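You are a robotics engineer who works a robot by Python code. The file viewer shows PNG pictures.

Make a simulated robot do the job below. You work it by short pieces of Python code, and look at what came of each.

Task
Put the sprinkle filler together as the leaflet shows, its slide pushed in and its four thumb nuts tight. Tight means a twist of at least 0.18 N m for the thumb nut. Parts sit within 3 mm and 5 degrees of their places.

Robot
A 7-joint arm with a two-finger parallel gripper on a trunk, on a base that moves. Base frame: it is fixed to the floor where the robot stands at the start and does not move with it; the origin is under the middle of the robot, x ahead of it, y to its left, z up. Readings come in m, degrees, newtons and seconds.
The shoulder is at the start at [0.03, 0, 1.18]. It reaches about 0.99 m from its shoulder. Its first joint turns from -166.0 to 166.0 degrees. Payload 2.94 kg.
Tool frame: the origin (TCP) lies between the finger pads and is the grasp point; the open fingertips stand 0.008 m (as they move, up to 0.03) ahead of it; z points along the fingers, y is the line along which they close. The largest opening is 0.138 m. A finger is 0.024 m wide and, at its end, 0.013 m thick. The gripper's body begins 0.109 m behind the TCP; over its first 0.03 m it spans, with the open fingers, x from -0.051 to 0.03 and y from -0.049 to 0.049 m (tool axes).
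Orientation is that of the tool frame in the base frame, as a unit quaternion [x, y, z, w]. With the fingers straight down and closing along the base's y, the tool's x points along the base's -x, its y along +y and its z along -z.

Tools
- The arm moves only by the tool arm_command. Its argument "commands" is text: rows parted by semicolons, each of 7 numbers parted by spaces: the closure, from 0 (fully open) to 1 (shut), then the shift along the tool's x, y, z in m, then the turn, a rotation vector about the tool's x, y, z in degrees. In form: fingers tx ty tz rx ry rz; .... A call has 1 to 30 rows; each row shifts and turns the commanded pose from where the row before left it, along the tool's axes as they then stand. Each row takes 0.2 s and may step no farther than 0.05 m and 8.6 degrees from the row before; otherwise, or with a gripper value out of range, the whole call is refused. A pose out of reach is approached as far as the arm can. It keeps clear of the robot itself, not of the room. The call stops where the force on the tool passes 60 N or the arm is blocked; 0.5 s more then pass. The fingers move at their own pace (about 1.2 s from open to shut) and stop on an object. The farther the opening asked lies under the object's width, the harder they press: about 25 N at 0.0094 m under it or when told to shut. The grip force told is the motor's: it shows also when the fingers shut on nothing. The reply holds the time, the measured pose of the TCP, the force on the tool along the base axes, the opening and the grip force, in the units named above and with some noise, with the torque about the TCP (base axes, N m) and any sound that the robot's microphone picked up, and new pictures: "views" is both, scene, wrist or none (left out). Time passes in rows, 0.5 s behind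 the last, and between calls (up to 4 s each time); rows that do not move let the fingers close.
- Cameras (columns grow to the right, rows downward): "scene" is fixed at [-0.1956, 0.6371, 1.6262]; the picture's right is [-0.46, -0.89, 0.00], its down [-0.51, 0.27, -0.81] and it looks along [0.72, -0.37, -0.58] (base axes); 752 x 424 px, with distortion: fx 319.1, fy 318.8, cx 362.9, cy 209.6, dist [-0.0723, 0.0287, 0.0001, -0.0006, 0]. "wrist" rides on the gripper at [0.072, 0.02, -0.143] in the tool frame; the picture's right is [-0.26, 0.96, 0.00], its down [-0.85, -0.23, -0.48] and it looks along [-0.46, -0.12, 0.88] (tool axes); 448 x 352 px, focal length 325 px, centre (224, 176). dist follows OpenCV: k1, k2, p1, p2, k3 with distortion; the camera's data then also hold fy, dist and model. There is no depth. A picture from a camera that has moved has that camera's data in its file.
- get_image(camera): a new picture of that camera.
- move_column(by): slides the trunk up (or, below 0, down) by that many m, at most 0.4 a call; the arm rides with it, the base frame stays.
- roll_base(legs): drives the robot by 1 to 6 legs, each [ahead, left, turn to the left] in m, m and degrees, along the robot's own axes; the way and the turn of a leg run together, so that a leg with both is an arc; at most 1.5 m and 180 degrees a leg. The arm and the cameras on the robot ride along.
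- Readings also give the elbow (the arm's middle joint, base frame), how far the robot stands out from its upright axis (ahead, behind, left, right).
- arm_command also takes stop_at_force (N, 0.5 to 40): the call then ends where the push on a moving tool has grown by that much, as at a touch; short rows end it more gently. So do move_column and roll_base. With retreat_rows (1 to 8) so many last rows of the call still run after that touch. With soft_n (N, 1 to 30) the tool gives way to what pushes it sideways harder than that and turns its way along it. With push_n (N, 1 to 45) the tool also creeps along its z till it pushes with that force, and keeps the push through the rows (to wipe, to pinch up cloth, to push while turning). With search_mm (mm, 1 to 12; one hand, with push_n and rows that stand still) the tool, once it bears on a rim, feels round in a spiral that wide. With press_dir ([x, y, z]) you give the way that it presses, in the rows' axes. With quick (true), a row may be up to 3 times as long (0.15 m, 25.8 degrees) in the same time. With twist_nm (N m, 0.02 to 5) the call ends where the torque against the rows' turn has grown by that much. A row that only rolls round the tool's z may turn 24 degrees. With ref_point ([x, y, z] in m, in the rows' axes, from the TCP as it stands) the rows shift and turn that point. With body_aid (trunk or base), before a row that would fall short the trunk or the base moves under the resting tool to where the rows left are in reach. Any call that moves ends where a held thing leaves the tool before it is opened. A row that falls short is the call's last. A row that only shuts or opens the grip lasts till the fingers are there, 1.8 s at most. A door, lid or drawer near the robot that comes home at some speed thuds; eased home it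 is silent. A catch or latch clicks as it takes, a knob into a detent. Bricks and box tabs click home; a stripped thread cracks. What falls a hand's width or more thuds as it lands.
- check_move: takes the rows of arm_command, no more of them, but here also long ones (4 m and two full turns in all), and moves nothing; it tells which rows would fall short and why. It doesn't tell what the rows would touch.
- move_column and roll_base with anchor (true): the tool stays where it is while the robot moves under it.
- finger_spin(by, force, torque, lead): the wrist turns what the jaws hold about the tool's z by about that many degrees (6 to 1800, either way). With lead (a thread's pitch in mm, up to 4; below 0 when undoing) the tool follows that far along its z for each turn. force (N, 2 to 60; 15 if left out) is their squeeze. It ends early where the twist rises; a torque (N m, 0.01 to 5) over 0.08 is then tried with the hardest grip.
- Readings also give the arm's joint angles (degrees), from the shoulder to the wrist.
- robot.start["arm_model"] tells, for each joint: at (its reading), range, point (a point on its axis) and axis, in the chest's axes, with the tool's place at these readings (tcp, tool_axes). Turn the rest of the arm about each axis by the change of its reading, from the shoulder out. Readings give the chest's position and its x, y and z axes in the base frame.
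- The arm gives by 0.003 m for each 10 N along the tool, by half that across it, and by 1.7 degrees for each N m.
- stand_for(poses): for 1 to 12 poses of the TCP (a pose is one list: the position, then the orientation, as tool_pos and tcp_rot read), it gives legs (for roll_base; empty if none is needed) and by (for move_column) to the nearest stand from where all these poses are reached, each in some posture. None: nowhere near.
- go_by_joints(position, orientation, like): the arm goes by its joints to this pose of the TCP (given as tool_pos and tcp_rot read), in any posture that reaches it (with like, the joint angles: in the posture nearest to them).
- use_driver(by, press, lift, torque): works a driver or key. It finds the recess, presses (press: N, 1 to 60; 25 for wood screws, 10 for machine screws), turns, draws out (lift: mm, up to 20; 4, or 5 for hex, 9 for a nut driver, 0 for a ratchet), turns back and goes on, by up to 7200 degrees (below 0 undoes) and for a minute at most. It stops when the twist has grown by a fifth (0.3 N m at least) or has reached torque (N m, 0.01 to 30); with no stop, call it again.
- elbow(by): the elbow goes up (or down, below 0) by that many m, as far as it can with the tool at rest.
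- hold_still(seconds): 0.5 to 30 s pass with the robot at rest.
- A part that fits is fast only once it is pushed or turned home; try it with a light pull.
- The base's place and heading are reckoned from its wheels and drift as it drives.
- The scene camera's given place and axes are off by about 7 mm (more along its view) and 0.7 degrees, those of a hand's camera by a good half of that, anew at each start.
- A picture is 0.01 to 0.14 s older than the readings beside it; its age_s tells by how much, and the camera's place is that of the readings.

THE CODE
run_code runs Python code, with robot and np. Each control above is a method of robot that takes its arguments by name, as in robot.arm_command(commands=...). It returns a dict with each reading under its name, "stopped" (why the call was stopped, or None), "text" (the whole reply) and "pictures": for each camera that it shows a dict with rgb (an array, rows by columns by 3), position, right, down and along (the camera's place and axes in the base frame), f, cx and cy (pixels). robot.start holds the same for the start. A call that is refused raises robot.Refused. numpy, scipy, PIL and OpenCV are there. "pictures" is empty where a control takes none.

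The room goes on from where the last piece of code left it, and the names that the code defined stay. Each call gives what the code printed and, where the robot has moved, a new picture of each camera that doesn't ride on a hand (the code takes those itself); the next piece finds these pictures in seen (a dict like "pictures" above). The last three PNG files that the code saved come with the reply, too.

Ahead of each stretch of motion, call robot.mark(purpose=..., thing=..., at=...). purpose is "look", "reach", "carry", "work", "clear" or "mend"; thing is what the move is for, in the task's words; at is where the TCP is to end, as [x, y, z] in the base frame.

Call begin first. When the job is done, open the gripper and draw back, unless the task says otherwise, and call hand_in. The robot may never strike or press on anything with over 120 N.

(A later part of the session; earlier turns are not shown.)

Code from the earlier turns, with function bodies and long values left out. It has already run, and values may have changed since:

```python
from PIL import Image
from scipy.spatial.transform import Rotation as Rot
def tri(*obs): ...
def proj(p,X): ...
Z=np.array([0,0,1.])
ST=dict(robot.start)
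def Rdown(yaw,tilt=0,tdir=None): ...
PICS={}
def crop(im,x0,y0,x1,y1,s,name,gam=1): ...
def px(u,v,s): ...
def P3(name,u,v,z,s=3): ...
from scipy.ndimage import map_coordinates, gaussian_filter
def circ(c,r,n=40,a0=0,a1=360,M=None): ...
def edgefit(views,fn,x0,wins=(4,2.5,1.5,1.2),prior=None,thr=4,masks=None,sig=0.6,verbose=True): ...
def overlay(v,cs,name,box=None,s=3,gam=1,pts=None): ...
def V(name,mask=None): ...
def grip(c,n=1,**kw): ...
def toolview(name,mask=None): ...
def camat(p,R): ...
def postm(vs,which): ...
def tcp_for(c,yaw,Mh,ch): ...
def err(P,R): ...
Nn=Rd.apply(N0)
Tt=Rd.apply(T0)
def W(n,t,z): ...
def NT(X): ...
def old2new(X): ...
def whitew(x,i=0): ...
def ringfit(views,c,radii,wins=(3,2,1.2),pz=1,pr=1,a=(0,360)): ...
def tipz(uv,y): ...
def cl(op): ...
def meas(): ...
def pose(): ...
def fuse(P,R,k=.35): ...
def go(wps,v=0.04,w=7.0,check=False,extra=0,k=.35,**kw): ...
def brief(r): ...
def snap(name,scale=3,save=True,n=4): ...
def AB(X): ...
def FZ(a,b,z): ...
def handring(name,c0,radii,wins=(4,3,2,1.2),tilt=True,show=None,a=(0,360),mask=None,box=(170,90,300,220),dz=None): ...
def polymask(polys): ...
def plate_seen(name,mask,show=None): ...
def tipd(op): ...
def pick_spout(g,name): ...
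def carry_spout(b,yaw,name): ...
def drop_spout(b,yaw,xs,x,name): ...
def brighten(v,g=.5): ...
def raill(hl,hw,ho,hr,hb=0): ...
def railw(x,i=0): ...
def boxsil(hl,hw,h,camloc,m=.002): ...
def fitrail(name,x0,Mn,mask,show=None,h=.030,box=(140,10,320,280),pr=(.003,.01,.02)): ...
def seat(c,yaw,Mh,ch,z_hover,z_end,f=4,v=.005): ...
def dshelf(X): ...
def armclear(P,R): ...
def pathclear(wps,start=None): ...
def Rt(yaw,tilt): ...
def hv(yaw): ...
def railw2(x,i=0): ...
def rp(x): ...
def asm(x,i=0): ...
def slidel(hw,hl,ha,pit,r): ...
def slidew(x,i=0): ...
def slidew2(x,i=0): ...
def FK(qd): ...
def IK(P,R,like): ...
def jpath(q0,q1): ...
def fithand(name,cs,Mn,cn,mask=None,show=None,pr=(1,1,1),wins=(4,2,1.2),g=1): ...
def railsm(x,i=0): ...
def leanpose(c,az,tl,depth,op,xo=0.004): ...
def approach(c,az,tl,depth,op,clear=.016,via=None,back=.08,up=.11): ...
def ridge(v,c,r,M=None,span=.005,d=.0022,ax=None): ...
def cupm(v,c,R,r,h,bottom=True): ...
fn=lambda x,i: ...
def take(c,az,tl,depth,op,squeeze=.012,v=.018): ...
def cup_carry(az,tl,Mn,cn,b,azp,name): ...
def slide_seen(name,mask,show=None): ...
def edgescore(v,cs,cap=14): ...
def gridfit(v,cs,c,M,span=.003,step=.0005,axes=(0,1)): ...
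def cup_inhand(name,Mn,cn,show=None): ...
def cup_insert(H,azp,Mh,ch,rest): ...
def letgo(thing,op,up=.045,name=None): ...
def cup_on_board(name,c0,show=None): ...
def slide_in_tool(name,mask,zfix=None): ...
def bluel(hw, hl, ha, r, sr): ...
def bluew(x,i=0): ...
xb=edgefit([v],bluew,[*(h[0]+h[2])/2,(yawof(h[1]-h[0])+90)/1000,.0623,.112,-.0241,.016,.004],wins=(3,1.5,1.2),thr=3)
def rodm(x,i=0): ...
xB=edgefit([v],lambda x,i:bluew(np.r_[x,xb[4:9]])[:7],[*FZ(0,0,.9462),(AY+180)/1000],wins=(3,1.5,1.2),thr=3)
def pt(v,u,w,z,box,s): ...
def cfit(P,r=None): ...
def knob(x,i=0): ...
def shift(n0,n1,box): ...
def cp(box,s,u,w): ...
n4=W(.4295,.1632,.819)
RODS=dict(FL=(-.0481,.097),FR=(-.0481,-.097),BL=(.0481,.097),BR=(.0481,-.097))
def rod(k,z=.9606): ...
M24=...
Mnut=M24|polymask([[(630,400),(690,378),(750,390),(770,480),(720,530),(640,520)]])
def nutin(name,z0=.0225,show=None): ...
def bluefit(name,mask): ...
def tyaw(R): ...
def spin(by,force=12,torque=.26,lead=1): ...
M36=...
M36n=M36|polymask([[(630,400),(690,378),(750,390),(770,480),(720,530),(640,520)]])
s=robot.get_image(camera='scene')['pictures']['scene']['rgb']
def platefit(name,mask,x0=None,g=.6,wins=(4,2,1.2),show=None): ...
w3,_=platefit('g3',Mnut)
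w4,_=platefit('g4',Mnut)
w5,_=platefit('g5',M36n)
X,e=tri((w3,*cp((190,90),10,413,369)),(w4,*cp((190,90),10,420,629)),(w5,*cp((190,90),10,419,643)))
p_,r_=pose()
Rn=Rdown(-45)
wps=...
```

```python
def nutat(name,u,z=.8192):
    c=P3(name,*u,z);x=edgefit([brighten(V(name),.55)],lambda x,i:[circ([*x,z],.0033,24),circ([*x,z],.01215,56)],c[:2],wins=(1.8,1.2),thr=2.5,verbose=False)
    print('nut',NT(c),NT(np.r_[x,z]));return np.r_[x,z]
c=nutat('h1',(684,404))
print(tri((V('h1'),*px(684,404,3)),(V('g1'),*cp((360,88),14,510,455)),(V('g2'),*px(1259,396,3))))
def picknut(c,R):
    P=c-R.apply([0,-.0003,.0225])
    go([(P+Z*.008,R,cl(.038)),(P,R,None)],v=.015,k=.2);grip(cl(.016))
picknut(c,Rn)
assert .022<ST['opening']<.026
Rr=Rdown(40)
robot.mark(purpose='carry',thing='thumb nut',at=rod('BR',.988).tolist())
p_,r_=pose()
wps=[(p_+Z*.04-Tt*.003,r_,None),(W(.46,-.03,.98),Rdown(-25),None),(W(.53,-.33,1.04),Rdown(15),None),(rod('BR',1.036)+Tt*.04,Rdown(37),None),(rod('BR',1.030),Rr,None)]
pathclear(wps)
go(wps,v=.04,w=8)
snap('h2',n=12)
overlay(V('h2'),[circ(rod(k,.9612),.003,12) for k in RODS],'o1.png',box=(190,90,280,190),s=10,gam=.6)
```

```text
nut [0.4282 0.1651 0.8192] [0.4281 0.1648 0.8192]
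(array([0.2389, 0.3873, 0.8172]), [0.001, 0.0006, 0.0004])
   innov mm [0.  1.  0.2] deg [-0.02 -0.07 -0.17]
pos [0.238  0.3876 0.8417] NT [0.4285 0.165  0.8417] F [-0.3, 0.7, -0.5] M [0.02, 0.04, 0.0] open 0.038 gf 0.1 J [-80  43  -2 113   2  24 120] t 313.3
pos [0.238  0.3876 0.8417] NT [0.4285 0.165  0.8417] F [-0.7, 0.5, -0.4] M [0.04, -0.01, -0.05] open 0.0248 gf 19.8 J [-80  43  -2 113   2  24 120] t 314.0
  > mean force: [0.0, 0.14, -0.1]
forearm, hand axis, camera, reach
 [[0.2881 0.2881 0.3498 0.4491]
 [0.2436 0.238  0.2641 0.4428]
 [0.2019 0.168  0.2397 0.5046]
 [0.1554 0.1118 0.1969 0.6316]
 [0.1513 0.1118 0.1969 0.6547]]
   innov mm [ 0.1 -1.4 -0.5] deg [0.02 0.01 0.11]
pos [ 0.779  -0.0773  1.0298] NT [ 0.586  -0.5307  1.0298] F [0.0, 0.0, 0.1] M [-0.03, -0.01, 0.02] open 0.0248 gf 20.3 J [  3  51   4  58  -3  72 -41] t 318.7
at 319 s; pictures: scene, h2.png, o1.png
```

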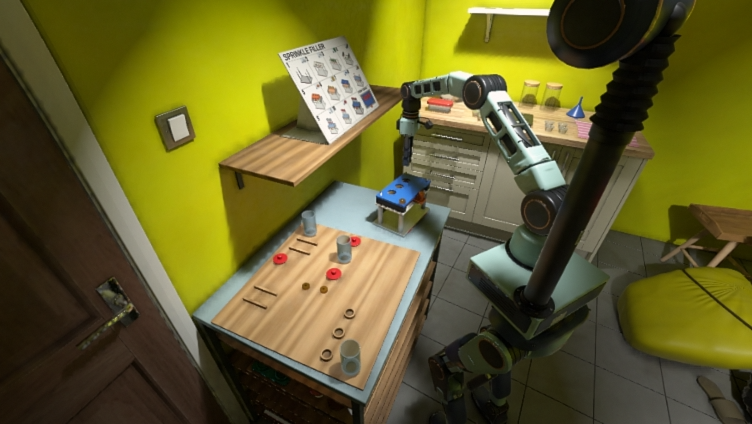

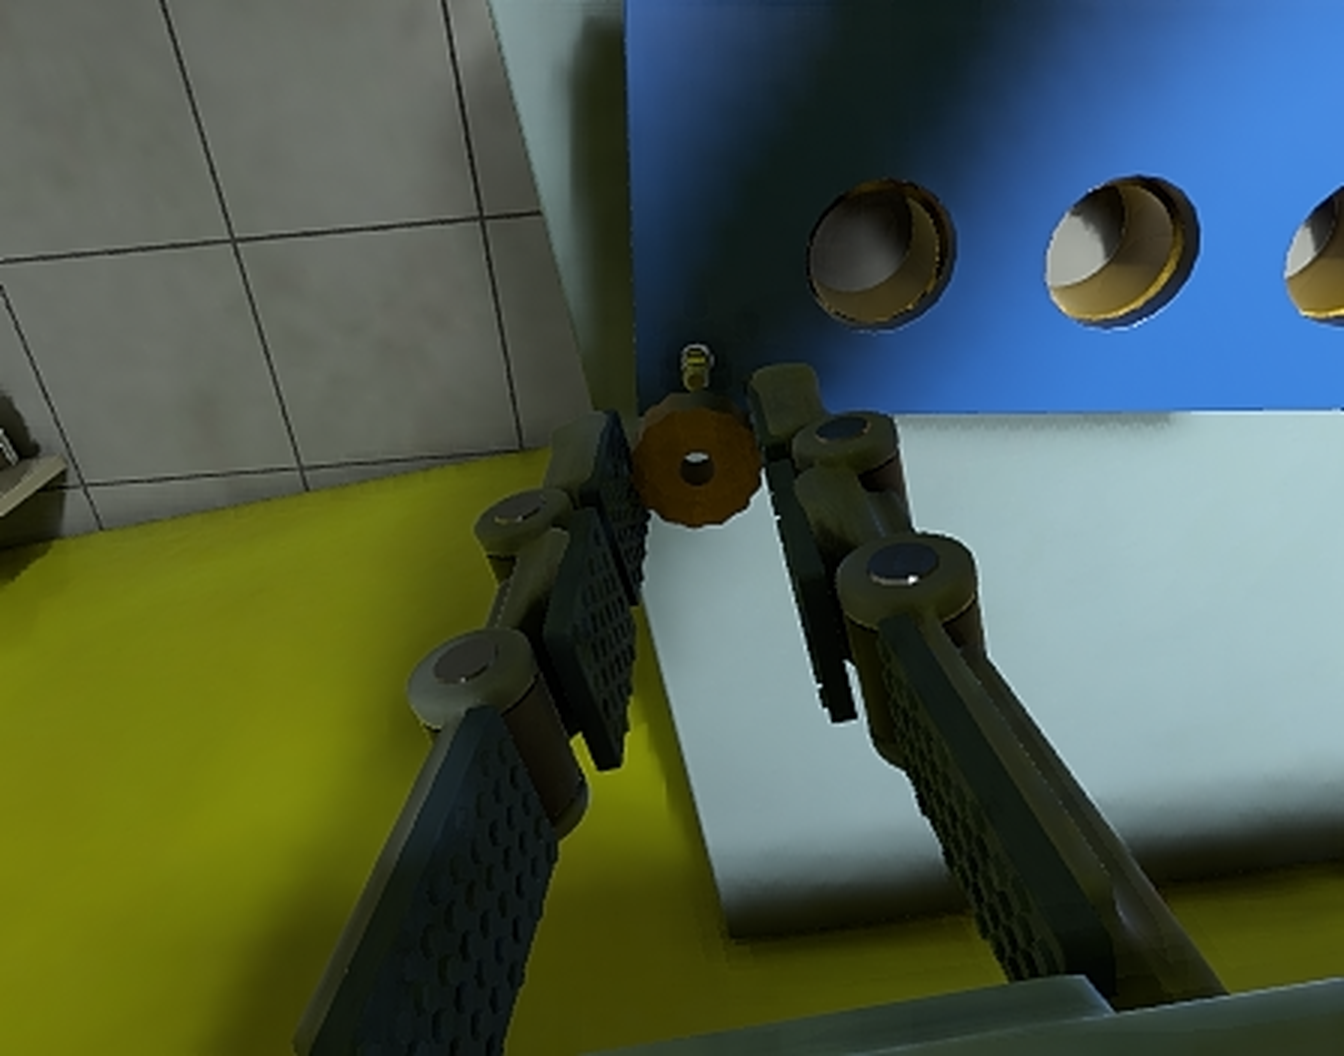

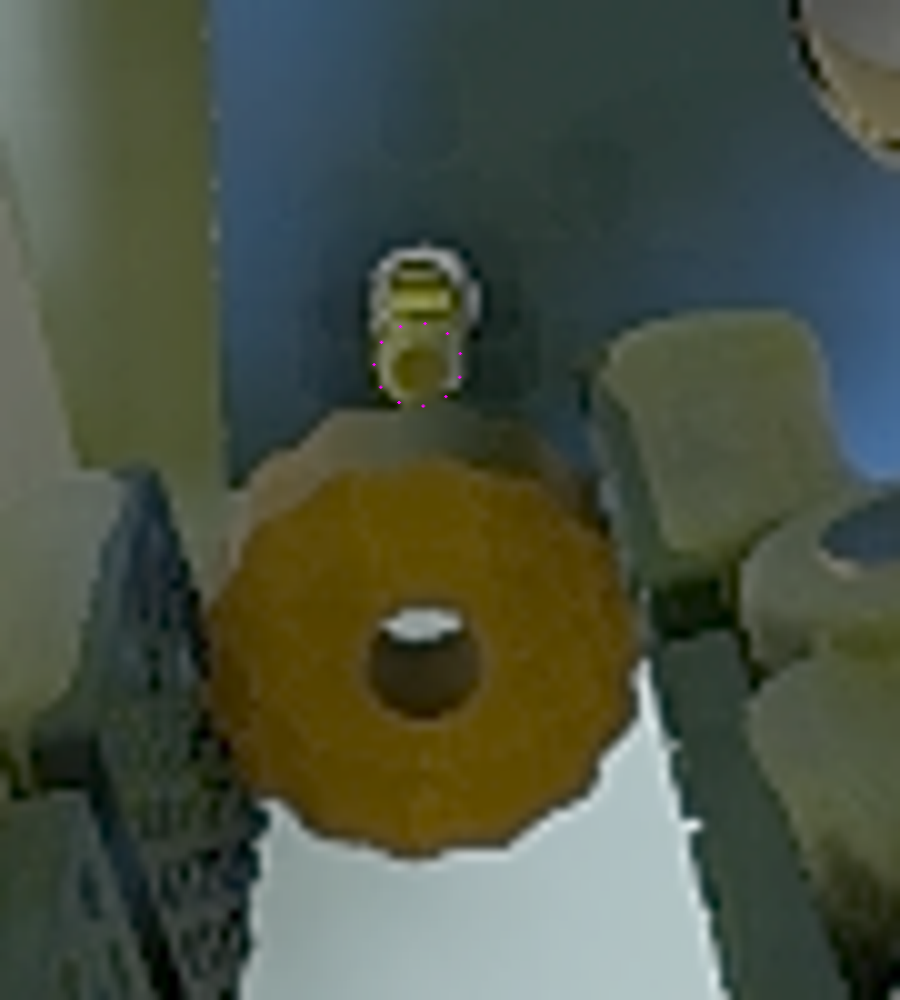

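```python
def lobed(c,M,ph,a0,a1,n):
    a=np.radians(np.linspace(a0,a1,n));f=np.abs(((a-ph)*14/(2*np.pi)+.5)%1-.5)*2;r=.0125-.0007*f
    return c+np.stack([r*np.cos(a),r*np.sin(a),0*a],1)@M.T
def nutfit(name,show=None,z0=.0225,H=.010):
    tv=brighten(toolview(name,M24),.6);best=None
    def fn(x,i=0):
        M=Rot.from_rotvec([0,x[3],0]).as_matrix();c=np.array(x[:3]);b=c+M[:,2]*H
        return [circ(c,.0033,24,M=M),lobed(c,M,x[4],0,360,112),lobed(b,M,x[4],-40,70,40),circ(b,.0033,7,160,230,M=M)]
    c0=nutin(name,z0)
    im=gaussian_filter(tv['rgb'].astype(float),(.6,.6,0));G=np.sqrt((np.gradient(im,axis=0)**2+np.gradient(im,axis=1)**2).sum(2))
    def sc(ph):
        U=proj(tv,lobed(c0,np.eye(3),ph,0,360,224));return np.sqrt(map_coordinates(G,U.T[::-1],order=1)).mean()
    ph=max(np.radians(np.arange(0,25.7,1)),key=sc)
    x=edgefit([tv],fn,[*c0,0,ph],wins=(1.8,1.2,1.2),thr=2.5,prior=[1,1,.001,1,1],verbose=False)
    print(name,'top mm',(x[:3]*1000).round(2),'tilt',np.degrees(x[3]).round(1))
    if show:overlay(tv,fn(x),show,box=(200,115,265,185),s=14)
    return x
nutfit('g3','o2.png');xn=nutfit('h2','o1.png')
v=V('h2');xg=bluefit('h2',Mnut);print('rod tip',AB(pt(v,419,369,xg[2]+.0135,(190,90),10)),'hole',AB(pt(v,424,298,xg[2],(190,90),10)))
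```

```text
nut in hand mm [-0.0969 -0.4531]
g3 top mm [-0.09 -0.4  22.48] tilt -1.7
nut in hand mm [-1.1249 -0.3567]
h2 top mm [-1.17 -0.36 22.67] tilt -0.6
fit [ 0.6934 -0.0099  0.9482  0.2057] n [160] med 0.19
blue [0.0004 0.0006 0.9482] 25.721530465411632
rod tip [ 0.0482 -0.0969  0.9617] hole [ 0.0478 -0.0963  0.9482]
at 319 s; pictures: o2.png, o1.png
```

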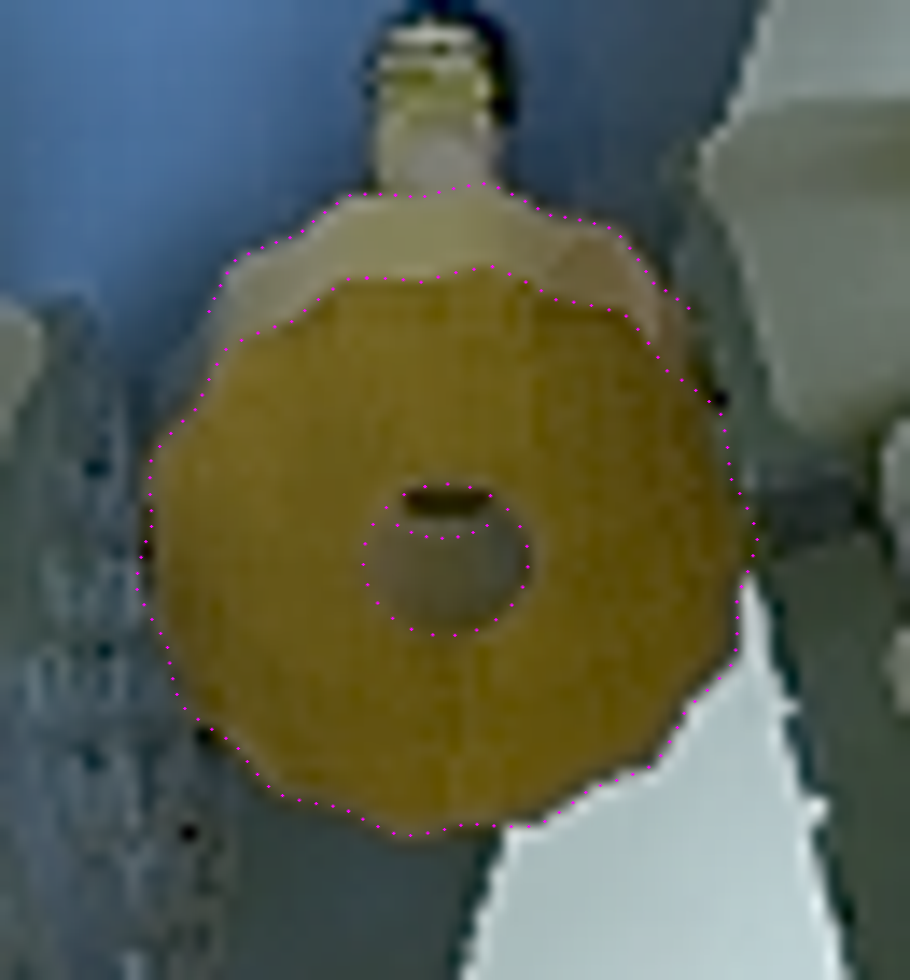

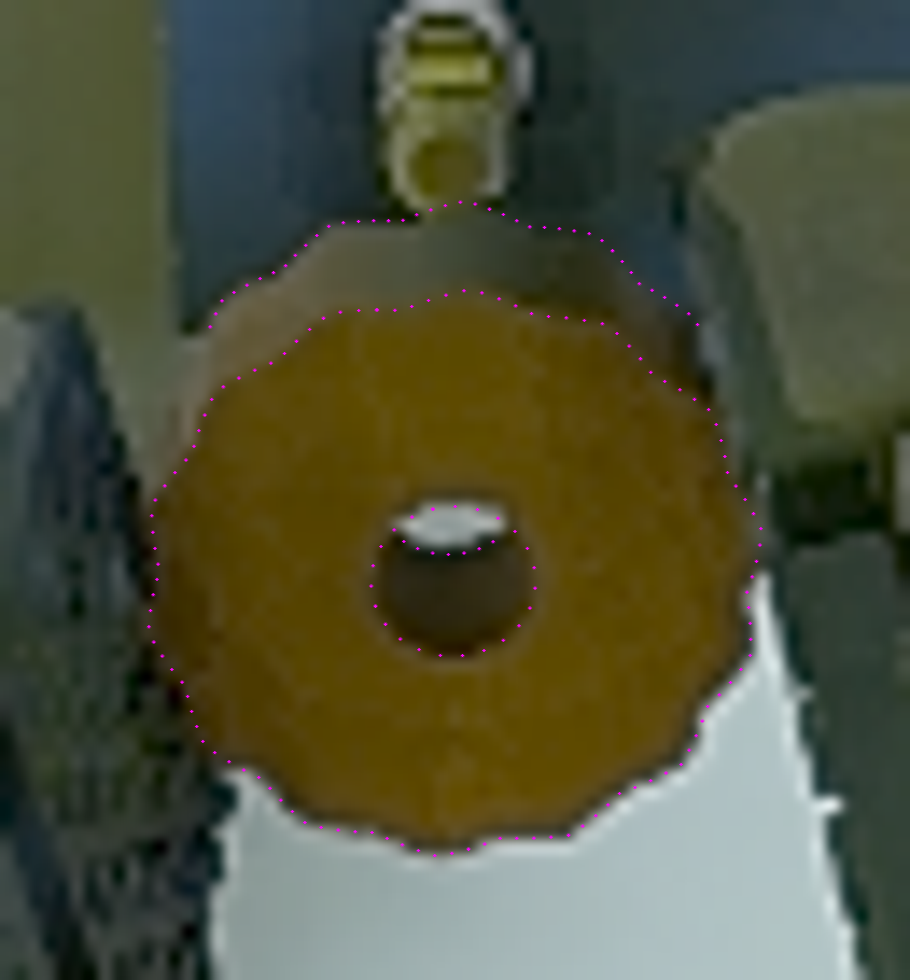

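```python
def lowernut(ab,cn,R):
    tgt=FZ(*ab,0)-R.apply(cn)*[1,1,0]
    go([(tgt+Z*1.008,R,None),(tgt+Z*.9975,R,None)],v=.02,k=0)
    return go([(tgt+Z*.983,R,None)],v=.0025,stop_at_force=3,k=0)
r=lowernut((.0482,-.0969),xn[:3],Rr)
snap('h3',n=8)
overlay(V('h3'),[],'o1.png',box=(190,90,280,190),s=10,gam=.6)
```

```text
innov mm [-0.9 -0.5  0.1] deg [-0.08  0.07  0.06]
pos [ 0.7779 -0.0772  0.9975] NT [ 0.5852 -0.5299  0.9975] F [0.2, 0.7, -0.4] M [-0.03, 0.01, 0.02] open 0.0248 gf 19.6 J [  3  53   4  60  -3  68 -41] t 319.5
   innov mm [-0.  -0.9 -0. ] deg [-0.    0.04 -0.11]
pos [ 0.7779 -0.0772  0.9866] NT [ 0.5852 -0.5299  0.9866] F [-0.1, 0.3, -1.1] M [-0.04, 0.0, -0.05] open 0.0243 gf 18.8 J [  3  53   4  61  -3  66 -41] t 321.4
  > stopped in row 7: the force on the tool changed by as much as was asked; the commanded pose now lies on the row's line, as far along as the tool got
at 321 s; pictures: scene, h3.png, o1.png
```

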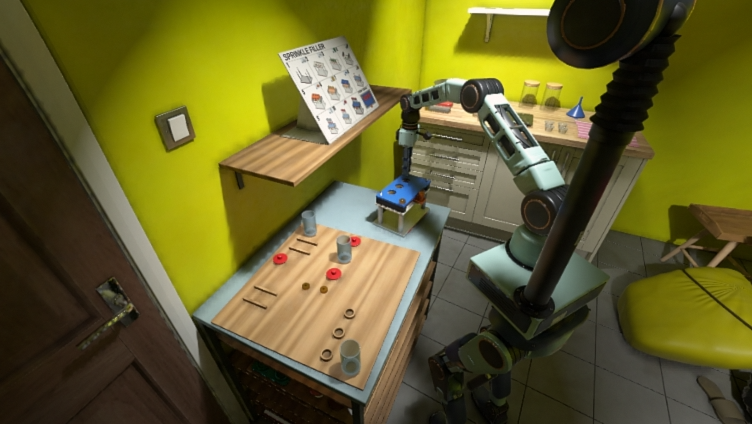

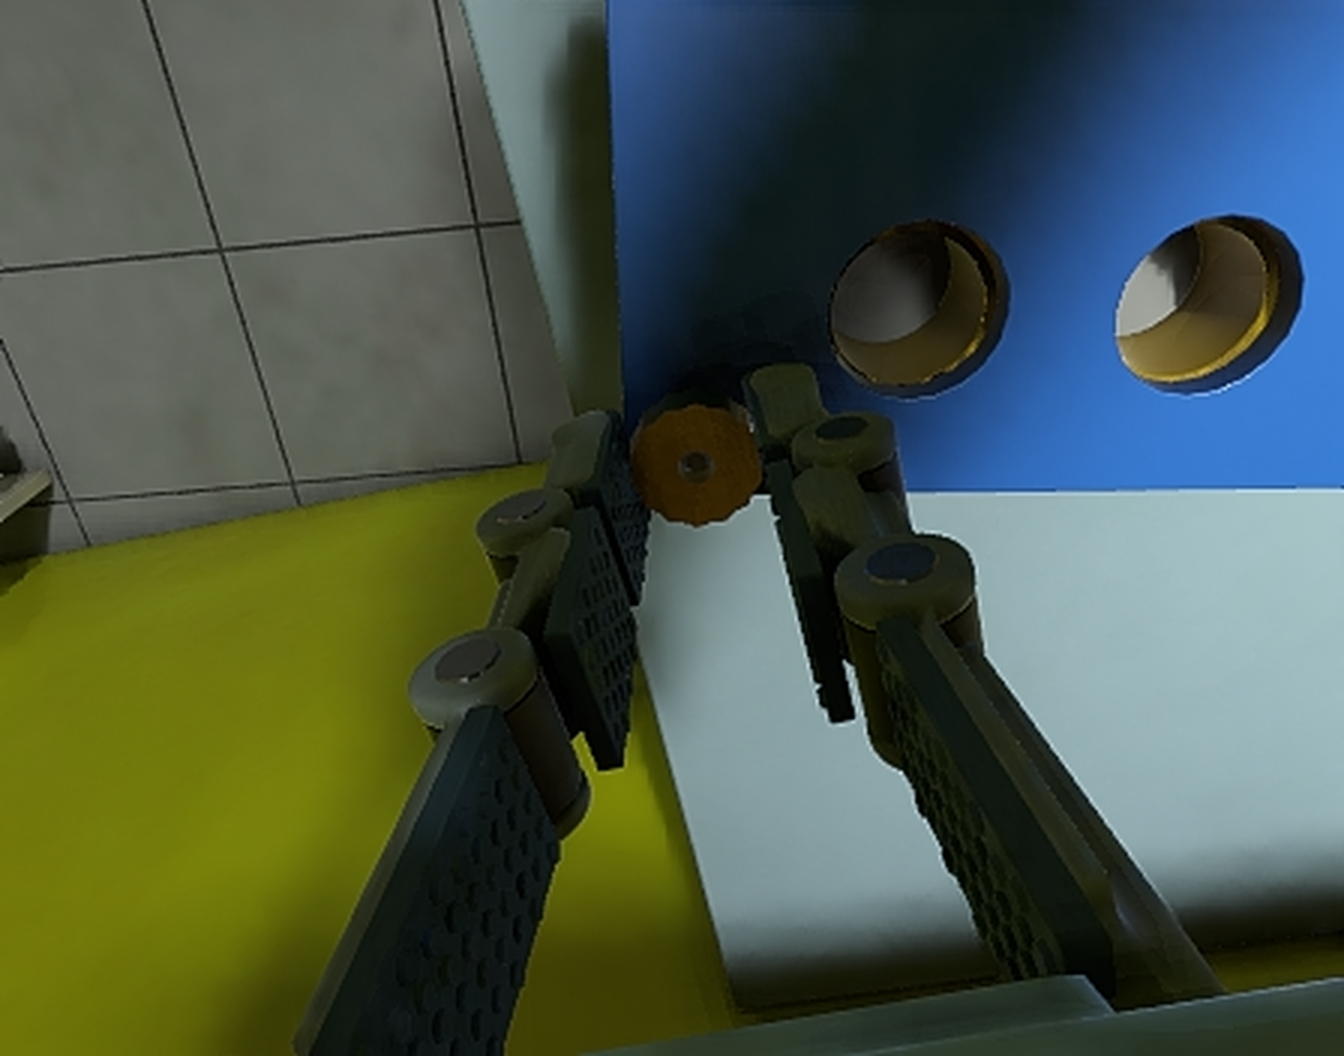

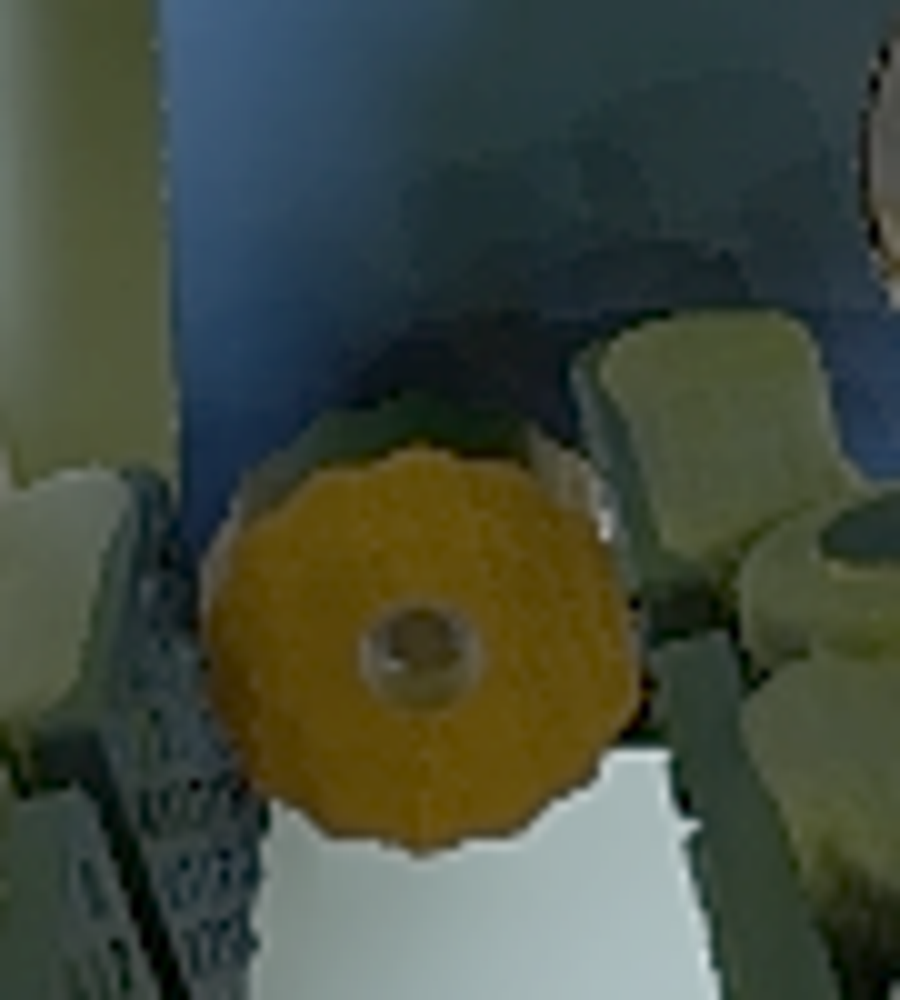

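```python
robot.mark(purpose='work',thing='thumb nut',at=rod('BR',.9825).tolist())
r=spin(1800)
snap('h4',n=12)
overlay(V('h4'),[],'o1.png',box=(190,90,280,190),s=10,gam=.6)
```

```text
pos [ 0.7787 -0.0769  0.9822] NT [ 0.586  -0.5301  0.9822] F [-0.2, 0.7, 0.8] M [-0.04, 0.03, -0.05] open 0.0371 gf 0.2 J [-14  57 -33  61  30  69 162] t 387.4
  > mean force: [-0.08, -0.12, -0.01]
  > fingers rolled: 1300.0
  > strokes: 8
[ 0.0478 -0.0969  0.9822] yaw 179.29277667725506 [ 0.0053  0.0122 -0.9999]
at 387 s; pictures: scene, h4.png, o1.png
```

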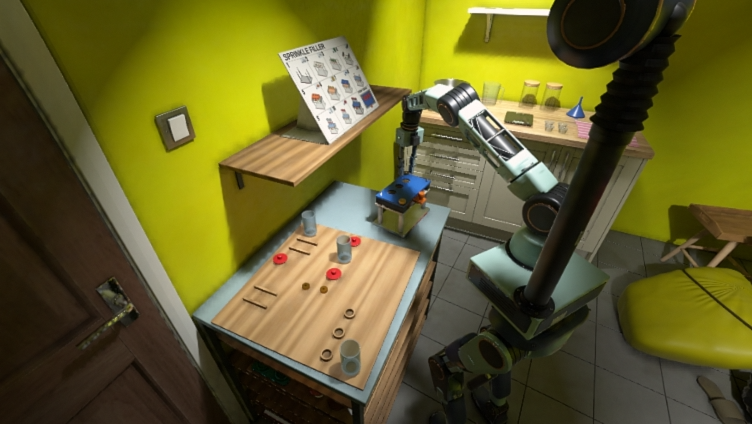

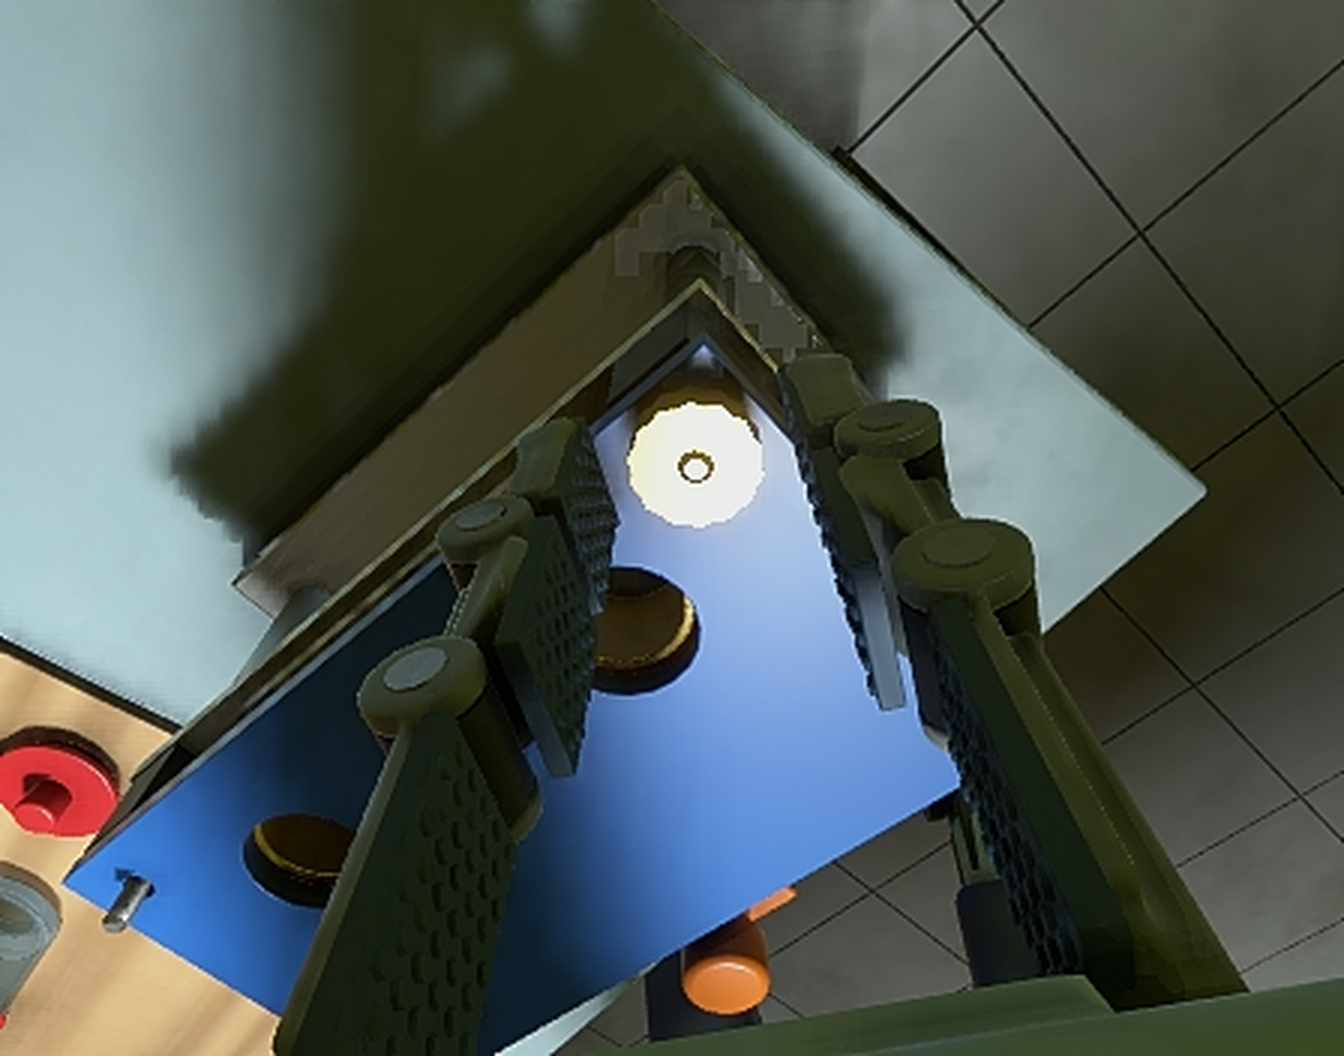

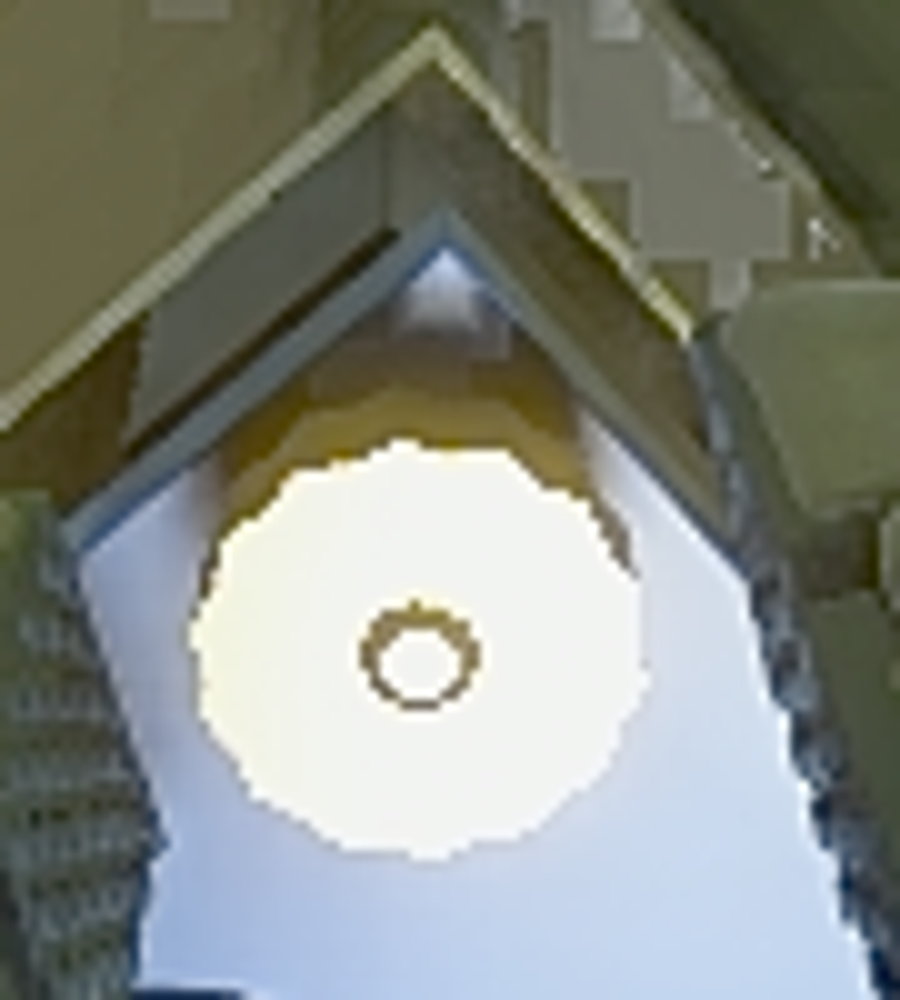

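```python
print(r['text'].split('\n')[-3:])
r=spin(900)
snap('h5',n=12)
overlay(V('h5'),[],'o1.png',box=(190,90,280,190),s=10,gam=.6)
```

```text
['chest axes: [[0.9996, -0.0275, 0.0], [0.0275, 0.9996, 0.0], [0.0, 0.0, 1.0]]', 'fingers rolled: 1300.0', 'strokes: 8']
pos [ 0.7802 -0.0766  0.9816] NT [ 0.5874 -0.5309  0.9816] F [-0.4, 0.2, -0.1] M [-0.03, -0.02, 0.0] open 0.0358 gf 0.1 J [ -9  55 -22  61  20  67 111] t 409.6
  > mean force: [0.01, 0.04, 0.26]
  > fingers rolled: 142.0
  > strokes: 3
  > stopped: the twist at the wrist rose to the torque asked for
[ 0.0493 -0.0974  0.9816] yaw -124.4605607326074 [ 0.0068  0.0202 -0.9998]
at 410 s; pictures: scene, h5.png, o1.png
```

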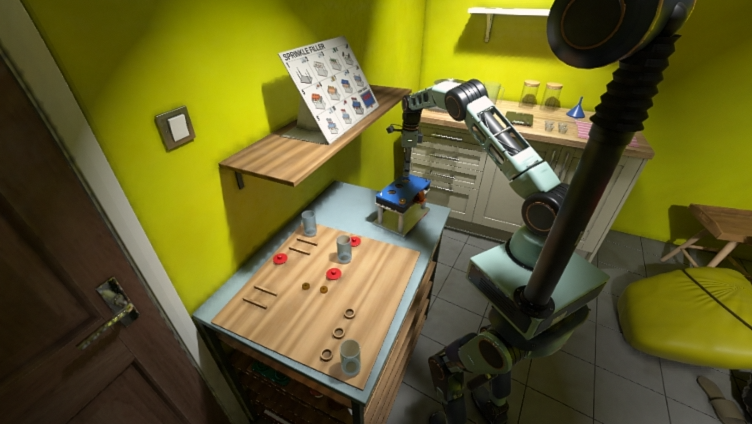

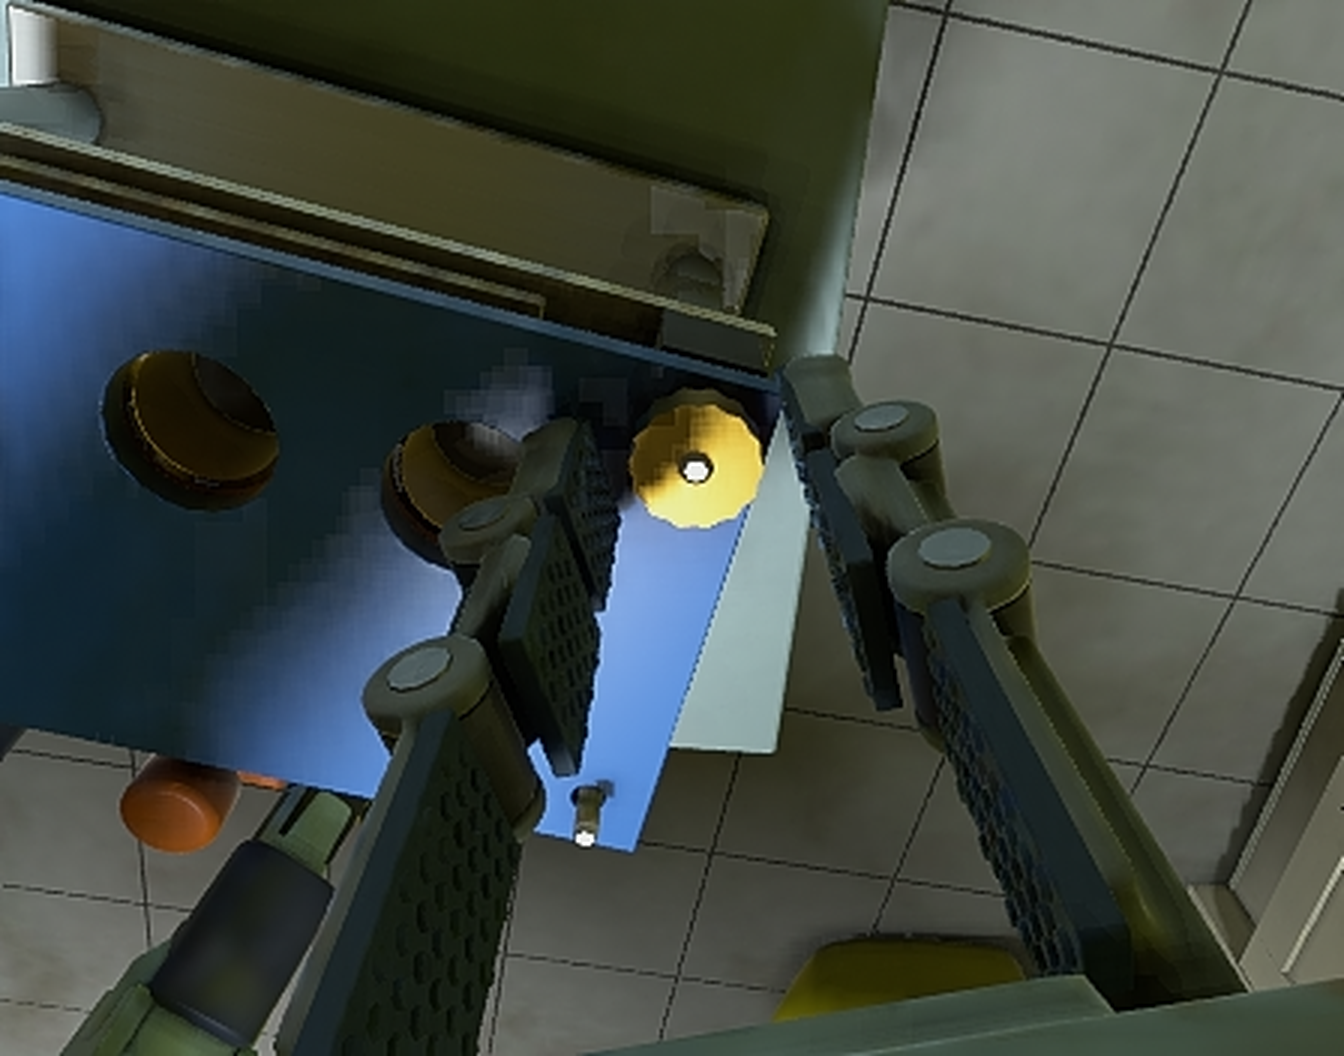

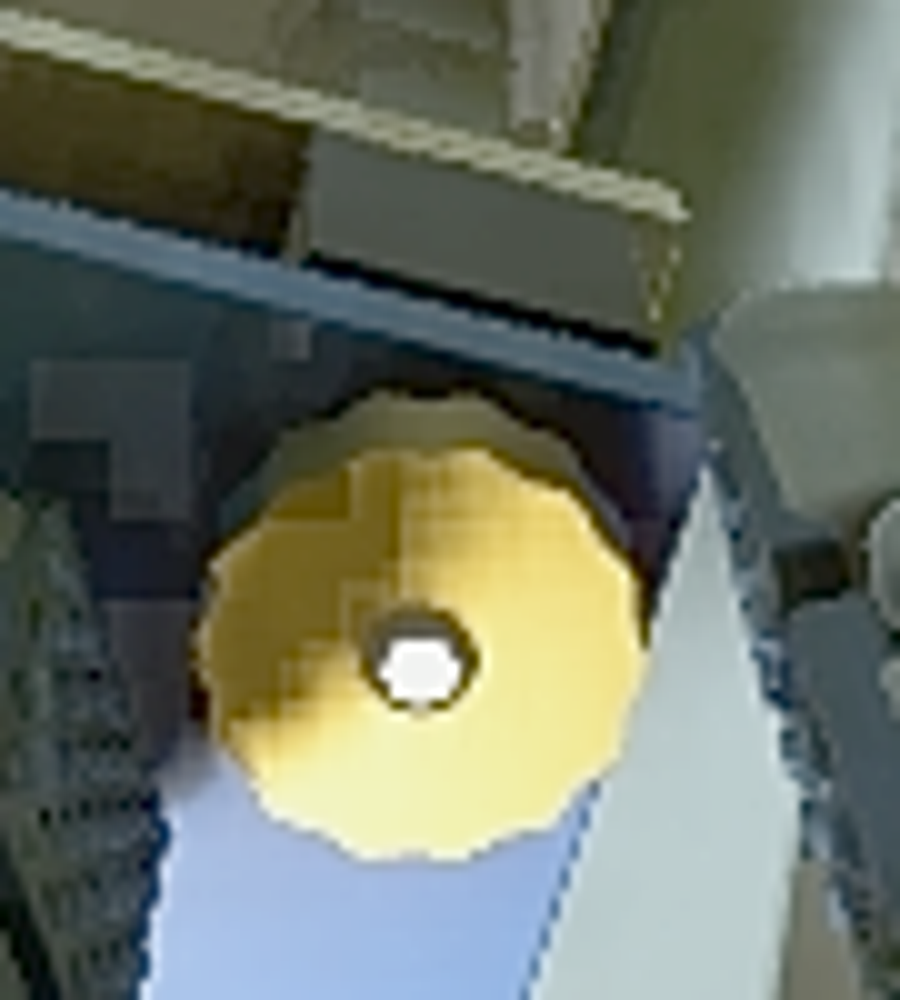

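```python
p_,r_=pose();n2=W(.649,.062,.8192)
robot.mark(purpose='reach',thing='thumb nut',at=(n2+Z*.0225).tolist())
Rn=Rdown(0)
wps=[(p_+Z*.026-Nn*.002,r_,cl(.044)),(W(.545,-.43,1.018),Rdown(-104),None),(W(.545,-.15,1.0),Rdown(-50),None),(W(.625,.045,.915),Rdown(-6),None),(n2+Z*.049,Rn,None)]
pathclear(wps)
```

```text
forearm, hand axis, camera, reach
 [[0.1272 0.1141 0.0309 0.6491]
 [0.1418 0.1157 0.0309 0.6491]
 [0.1691 0.153  0.0747 0.5609]
 [0.073  0.073  0.1397 0.5609]
 [0.0622 0.0622 0.1702 0.5904]]
at 410 s; pictures: none, as the robot has not moved
```

```python
wps=[(p_+Z*.02-Nn*.003,r_,cl(.044)),(W(.535,-.45,1.012),Rdown(-106),None),(W(.535,-.15,.995),Rdown(-50),None),(W(.622,.045,.91),Rdown(-6),None),(n2+Z*.045,Rn,None)]
pathclear(wps)
go(wps,v=.042,w=8)
snap('i1',n=12)
s=robot.get_image(camera='scene')['pictures']['scene']['rgb']
crop(s,200,110,440,330,5,'sc.png')
```

```text
forearm, hand axis, camera, reach
 [[0.1272 0.1141 0.0345 0.6475]
 [0.1393 0.1168 0.0345 0.6475]
 [0.1762 0.163  0.0838 0.5631]
 [0.076  0.076  0.1501 0.558 ]
 [0.065  0.065  0.1755 0.5907]]
   innov mm [-0.7 -0.8 -0.7] deg [-0.38  0.08 -0.05]
pos [0.4762 0.4359 0.864 ] NT [0.6486 0.0619 0.864 ] F [0.3, -0.1, -0.1] M [0.04, -0.02, 0.01] open 0.0441 gf 0.0 J [-52  56   7  79  -9  46  61] t 413.9
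at 414 s; pictures: scene, i1.png, sc.png
```

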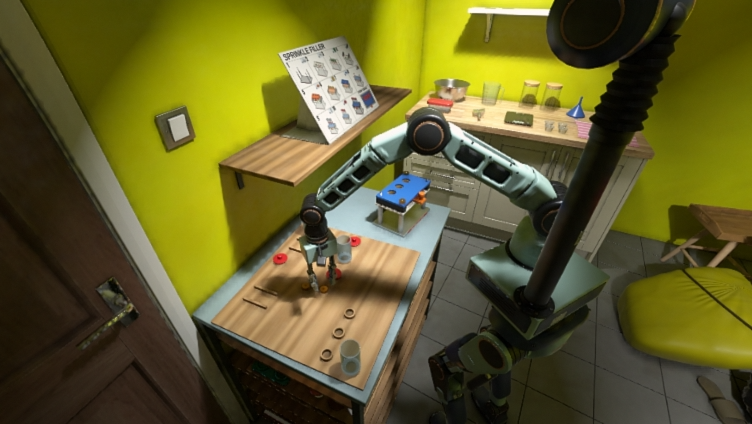

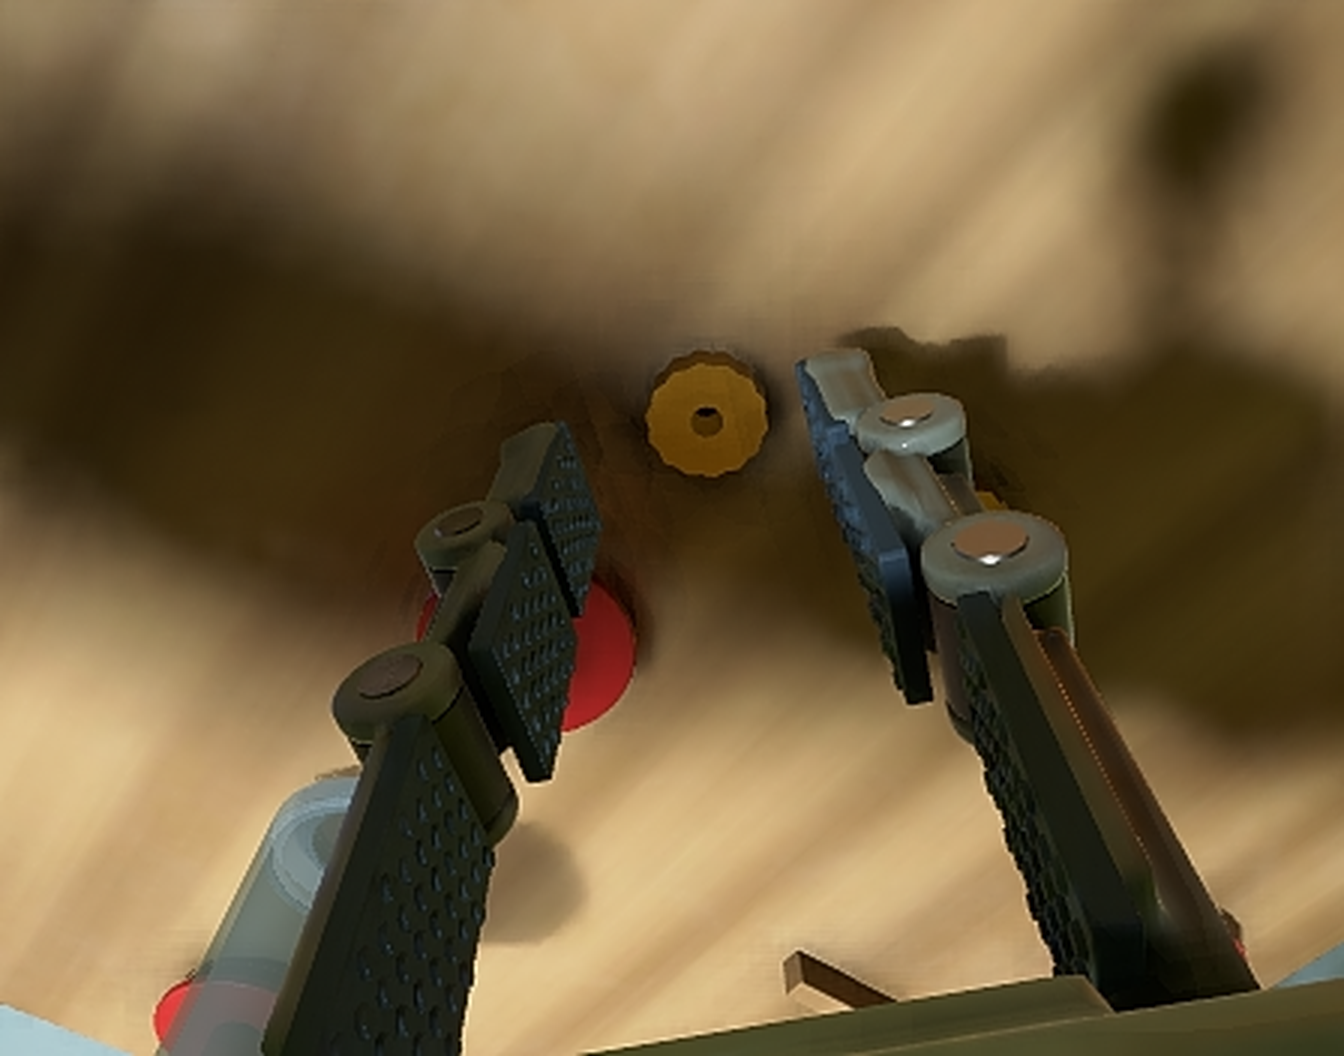

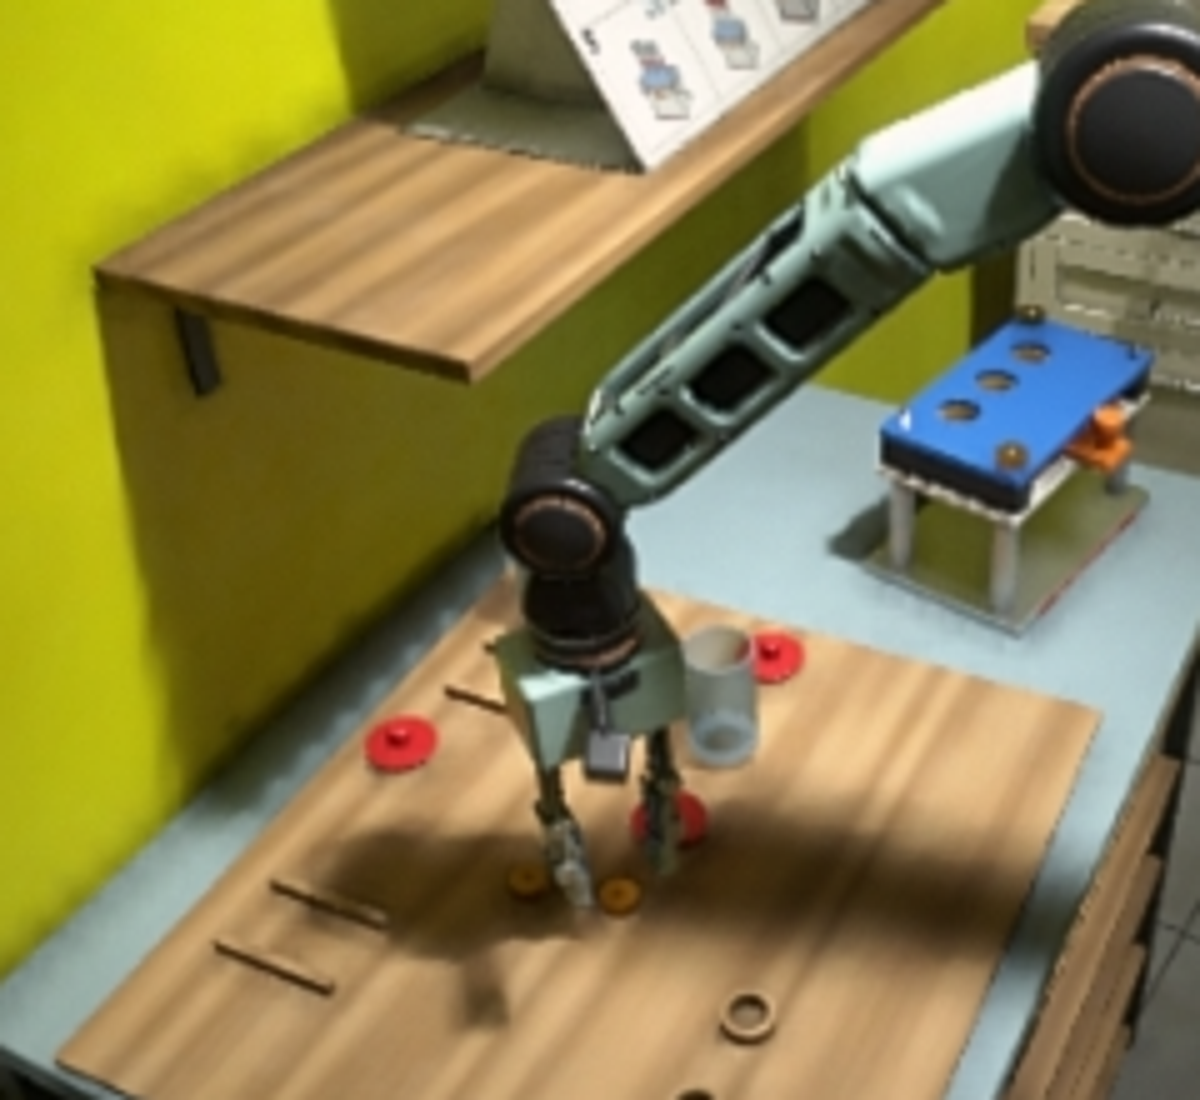

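```python
c=nutat('i1',(707,421))
picknut(c,Rn)
assert .022<ST['opening']<.026
snap('i2',n=8,save=False);nutfit('i2')
Rr=Rdown(95)
robot.mark(purpose='carry',thing='thumb nut',at=rod('BL',.988).tolist())
p_,r_=pose()
wps=[(p_+Z*.025-Nn*.004,r_,None),(W(.595,.02,.95),Rdown(18),None),(W(.585,-.18,1.025),Rdown(62),None),(rod('BL',1.034)+Tt*.04-Nn*.005,Rdown(90),None),(rod('BL',1.030),Rr,None)]
pathclear(wps);print(NT(rod('BL')))
```

```text
nut [0.6509 0.0629 0.8192] [0.6509 0.0628 0.8192]
   innov mm [-0.5 -0.4 -0.4] deg [-0.11 -0.13  0.01]
pos [0.4775 0.4382 0.8416] NT [0.651  0.063  0.8416] F [-0.7, 0.1, -0.1] M [0.01, 0.04, 0.0] open 0.038 gf 0.1 J [-52  58   7  78  -9  44  60] t 414.8
pos [0.4775 0.4382 0.8416] NT [0.651  0.063  0.8416] F [-0.3, 0.4, 0.0] M [-0.03, 0.02, 0.04] open 0.0252 gf 20.4 J [-52  58   7  78  -9  44  60] t 415.5
  > mean force: [0.05, -0.08, 0.24]
nut in hand mm [ 0.577  -0.3457]
i2 top mm [ 0.74 -0.32 22.07] tilt -2.1
forearm, hand axis, camera, reach
 [[0.0663 0.0663 0.1993 0.595 ]
 [0.0657 0.0657 0.185  0.5889]
 [0.1053 0.103  0.1909 0.5265]
 [0.1333 0.0809 0.1476 0.5708]
 [0.1271 0.0759 0.1374 0.5882]]
[ 0.6221 -0.3396  0.9606]
at 416 s; pictures: scene
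```

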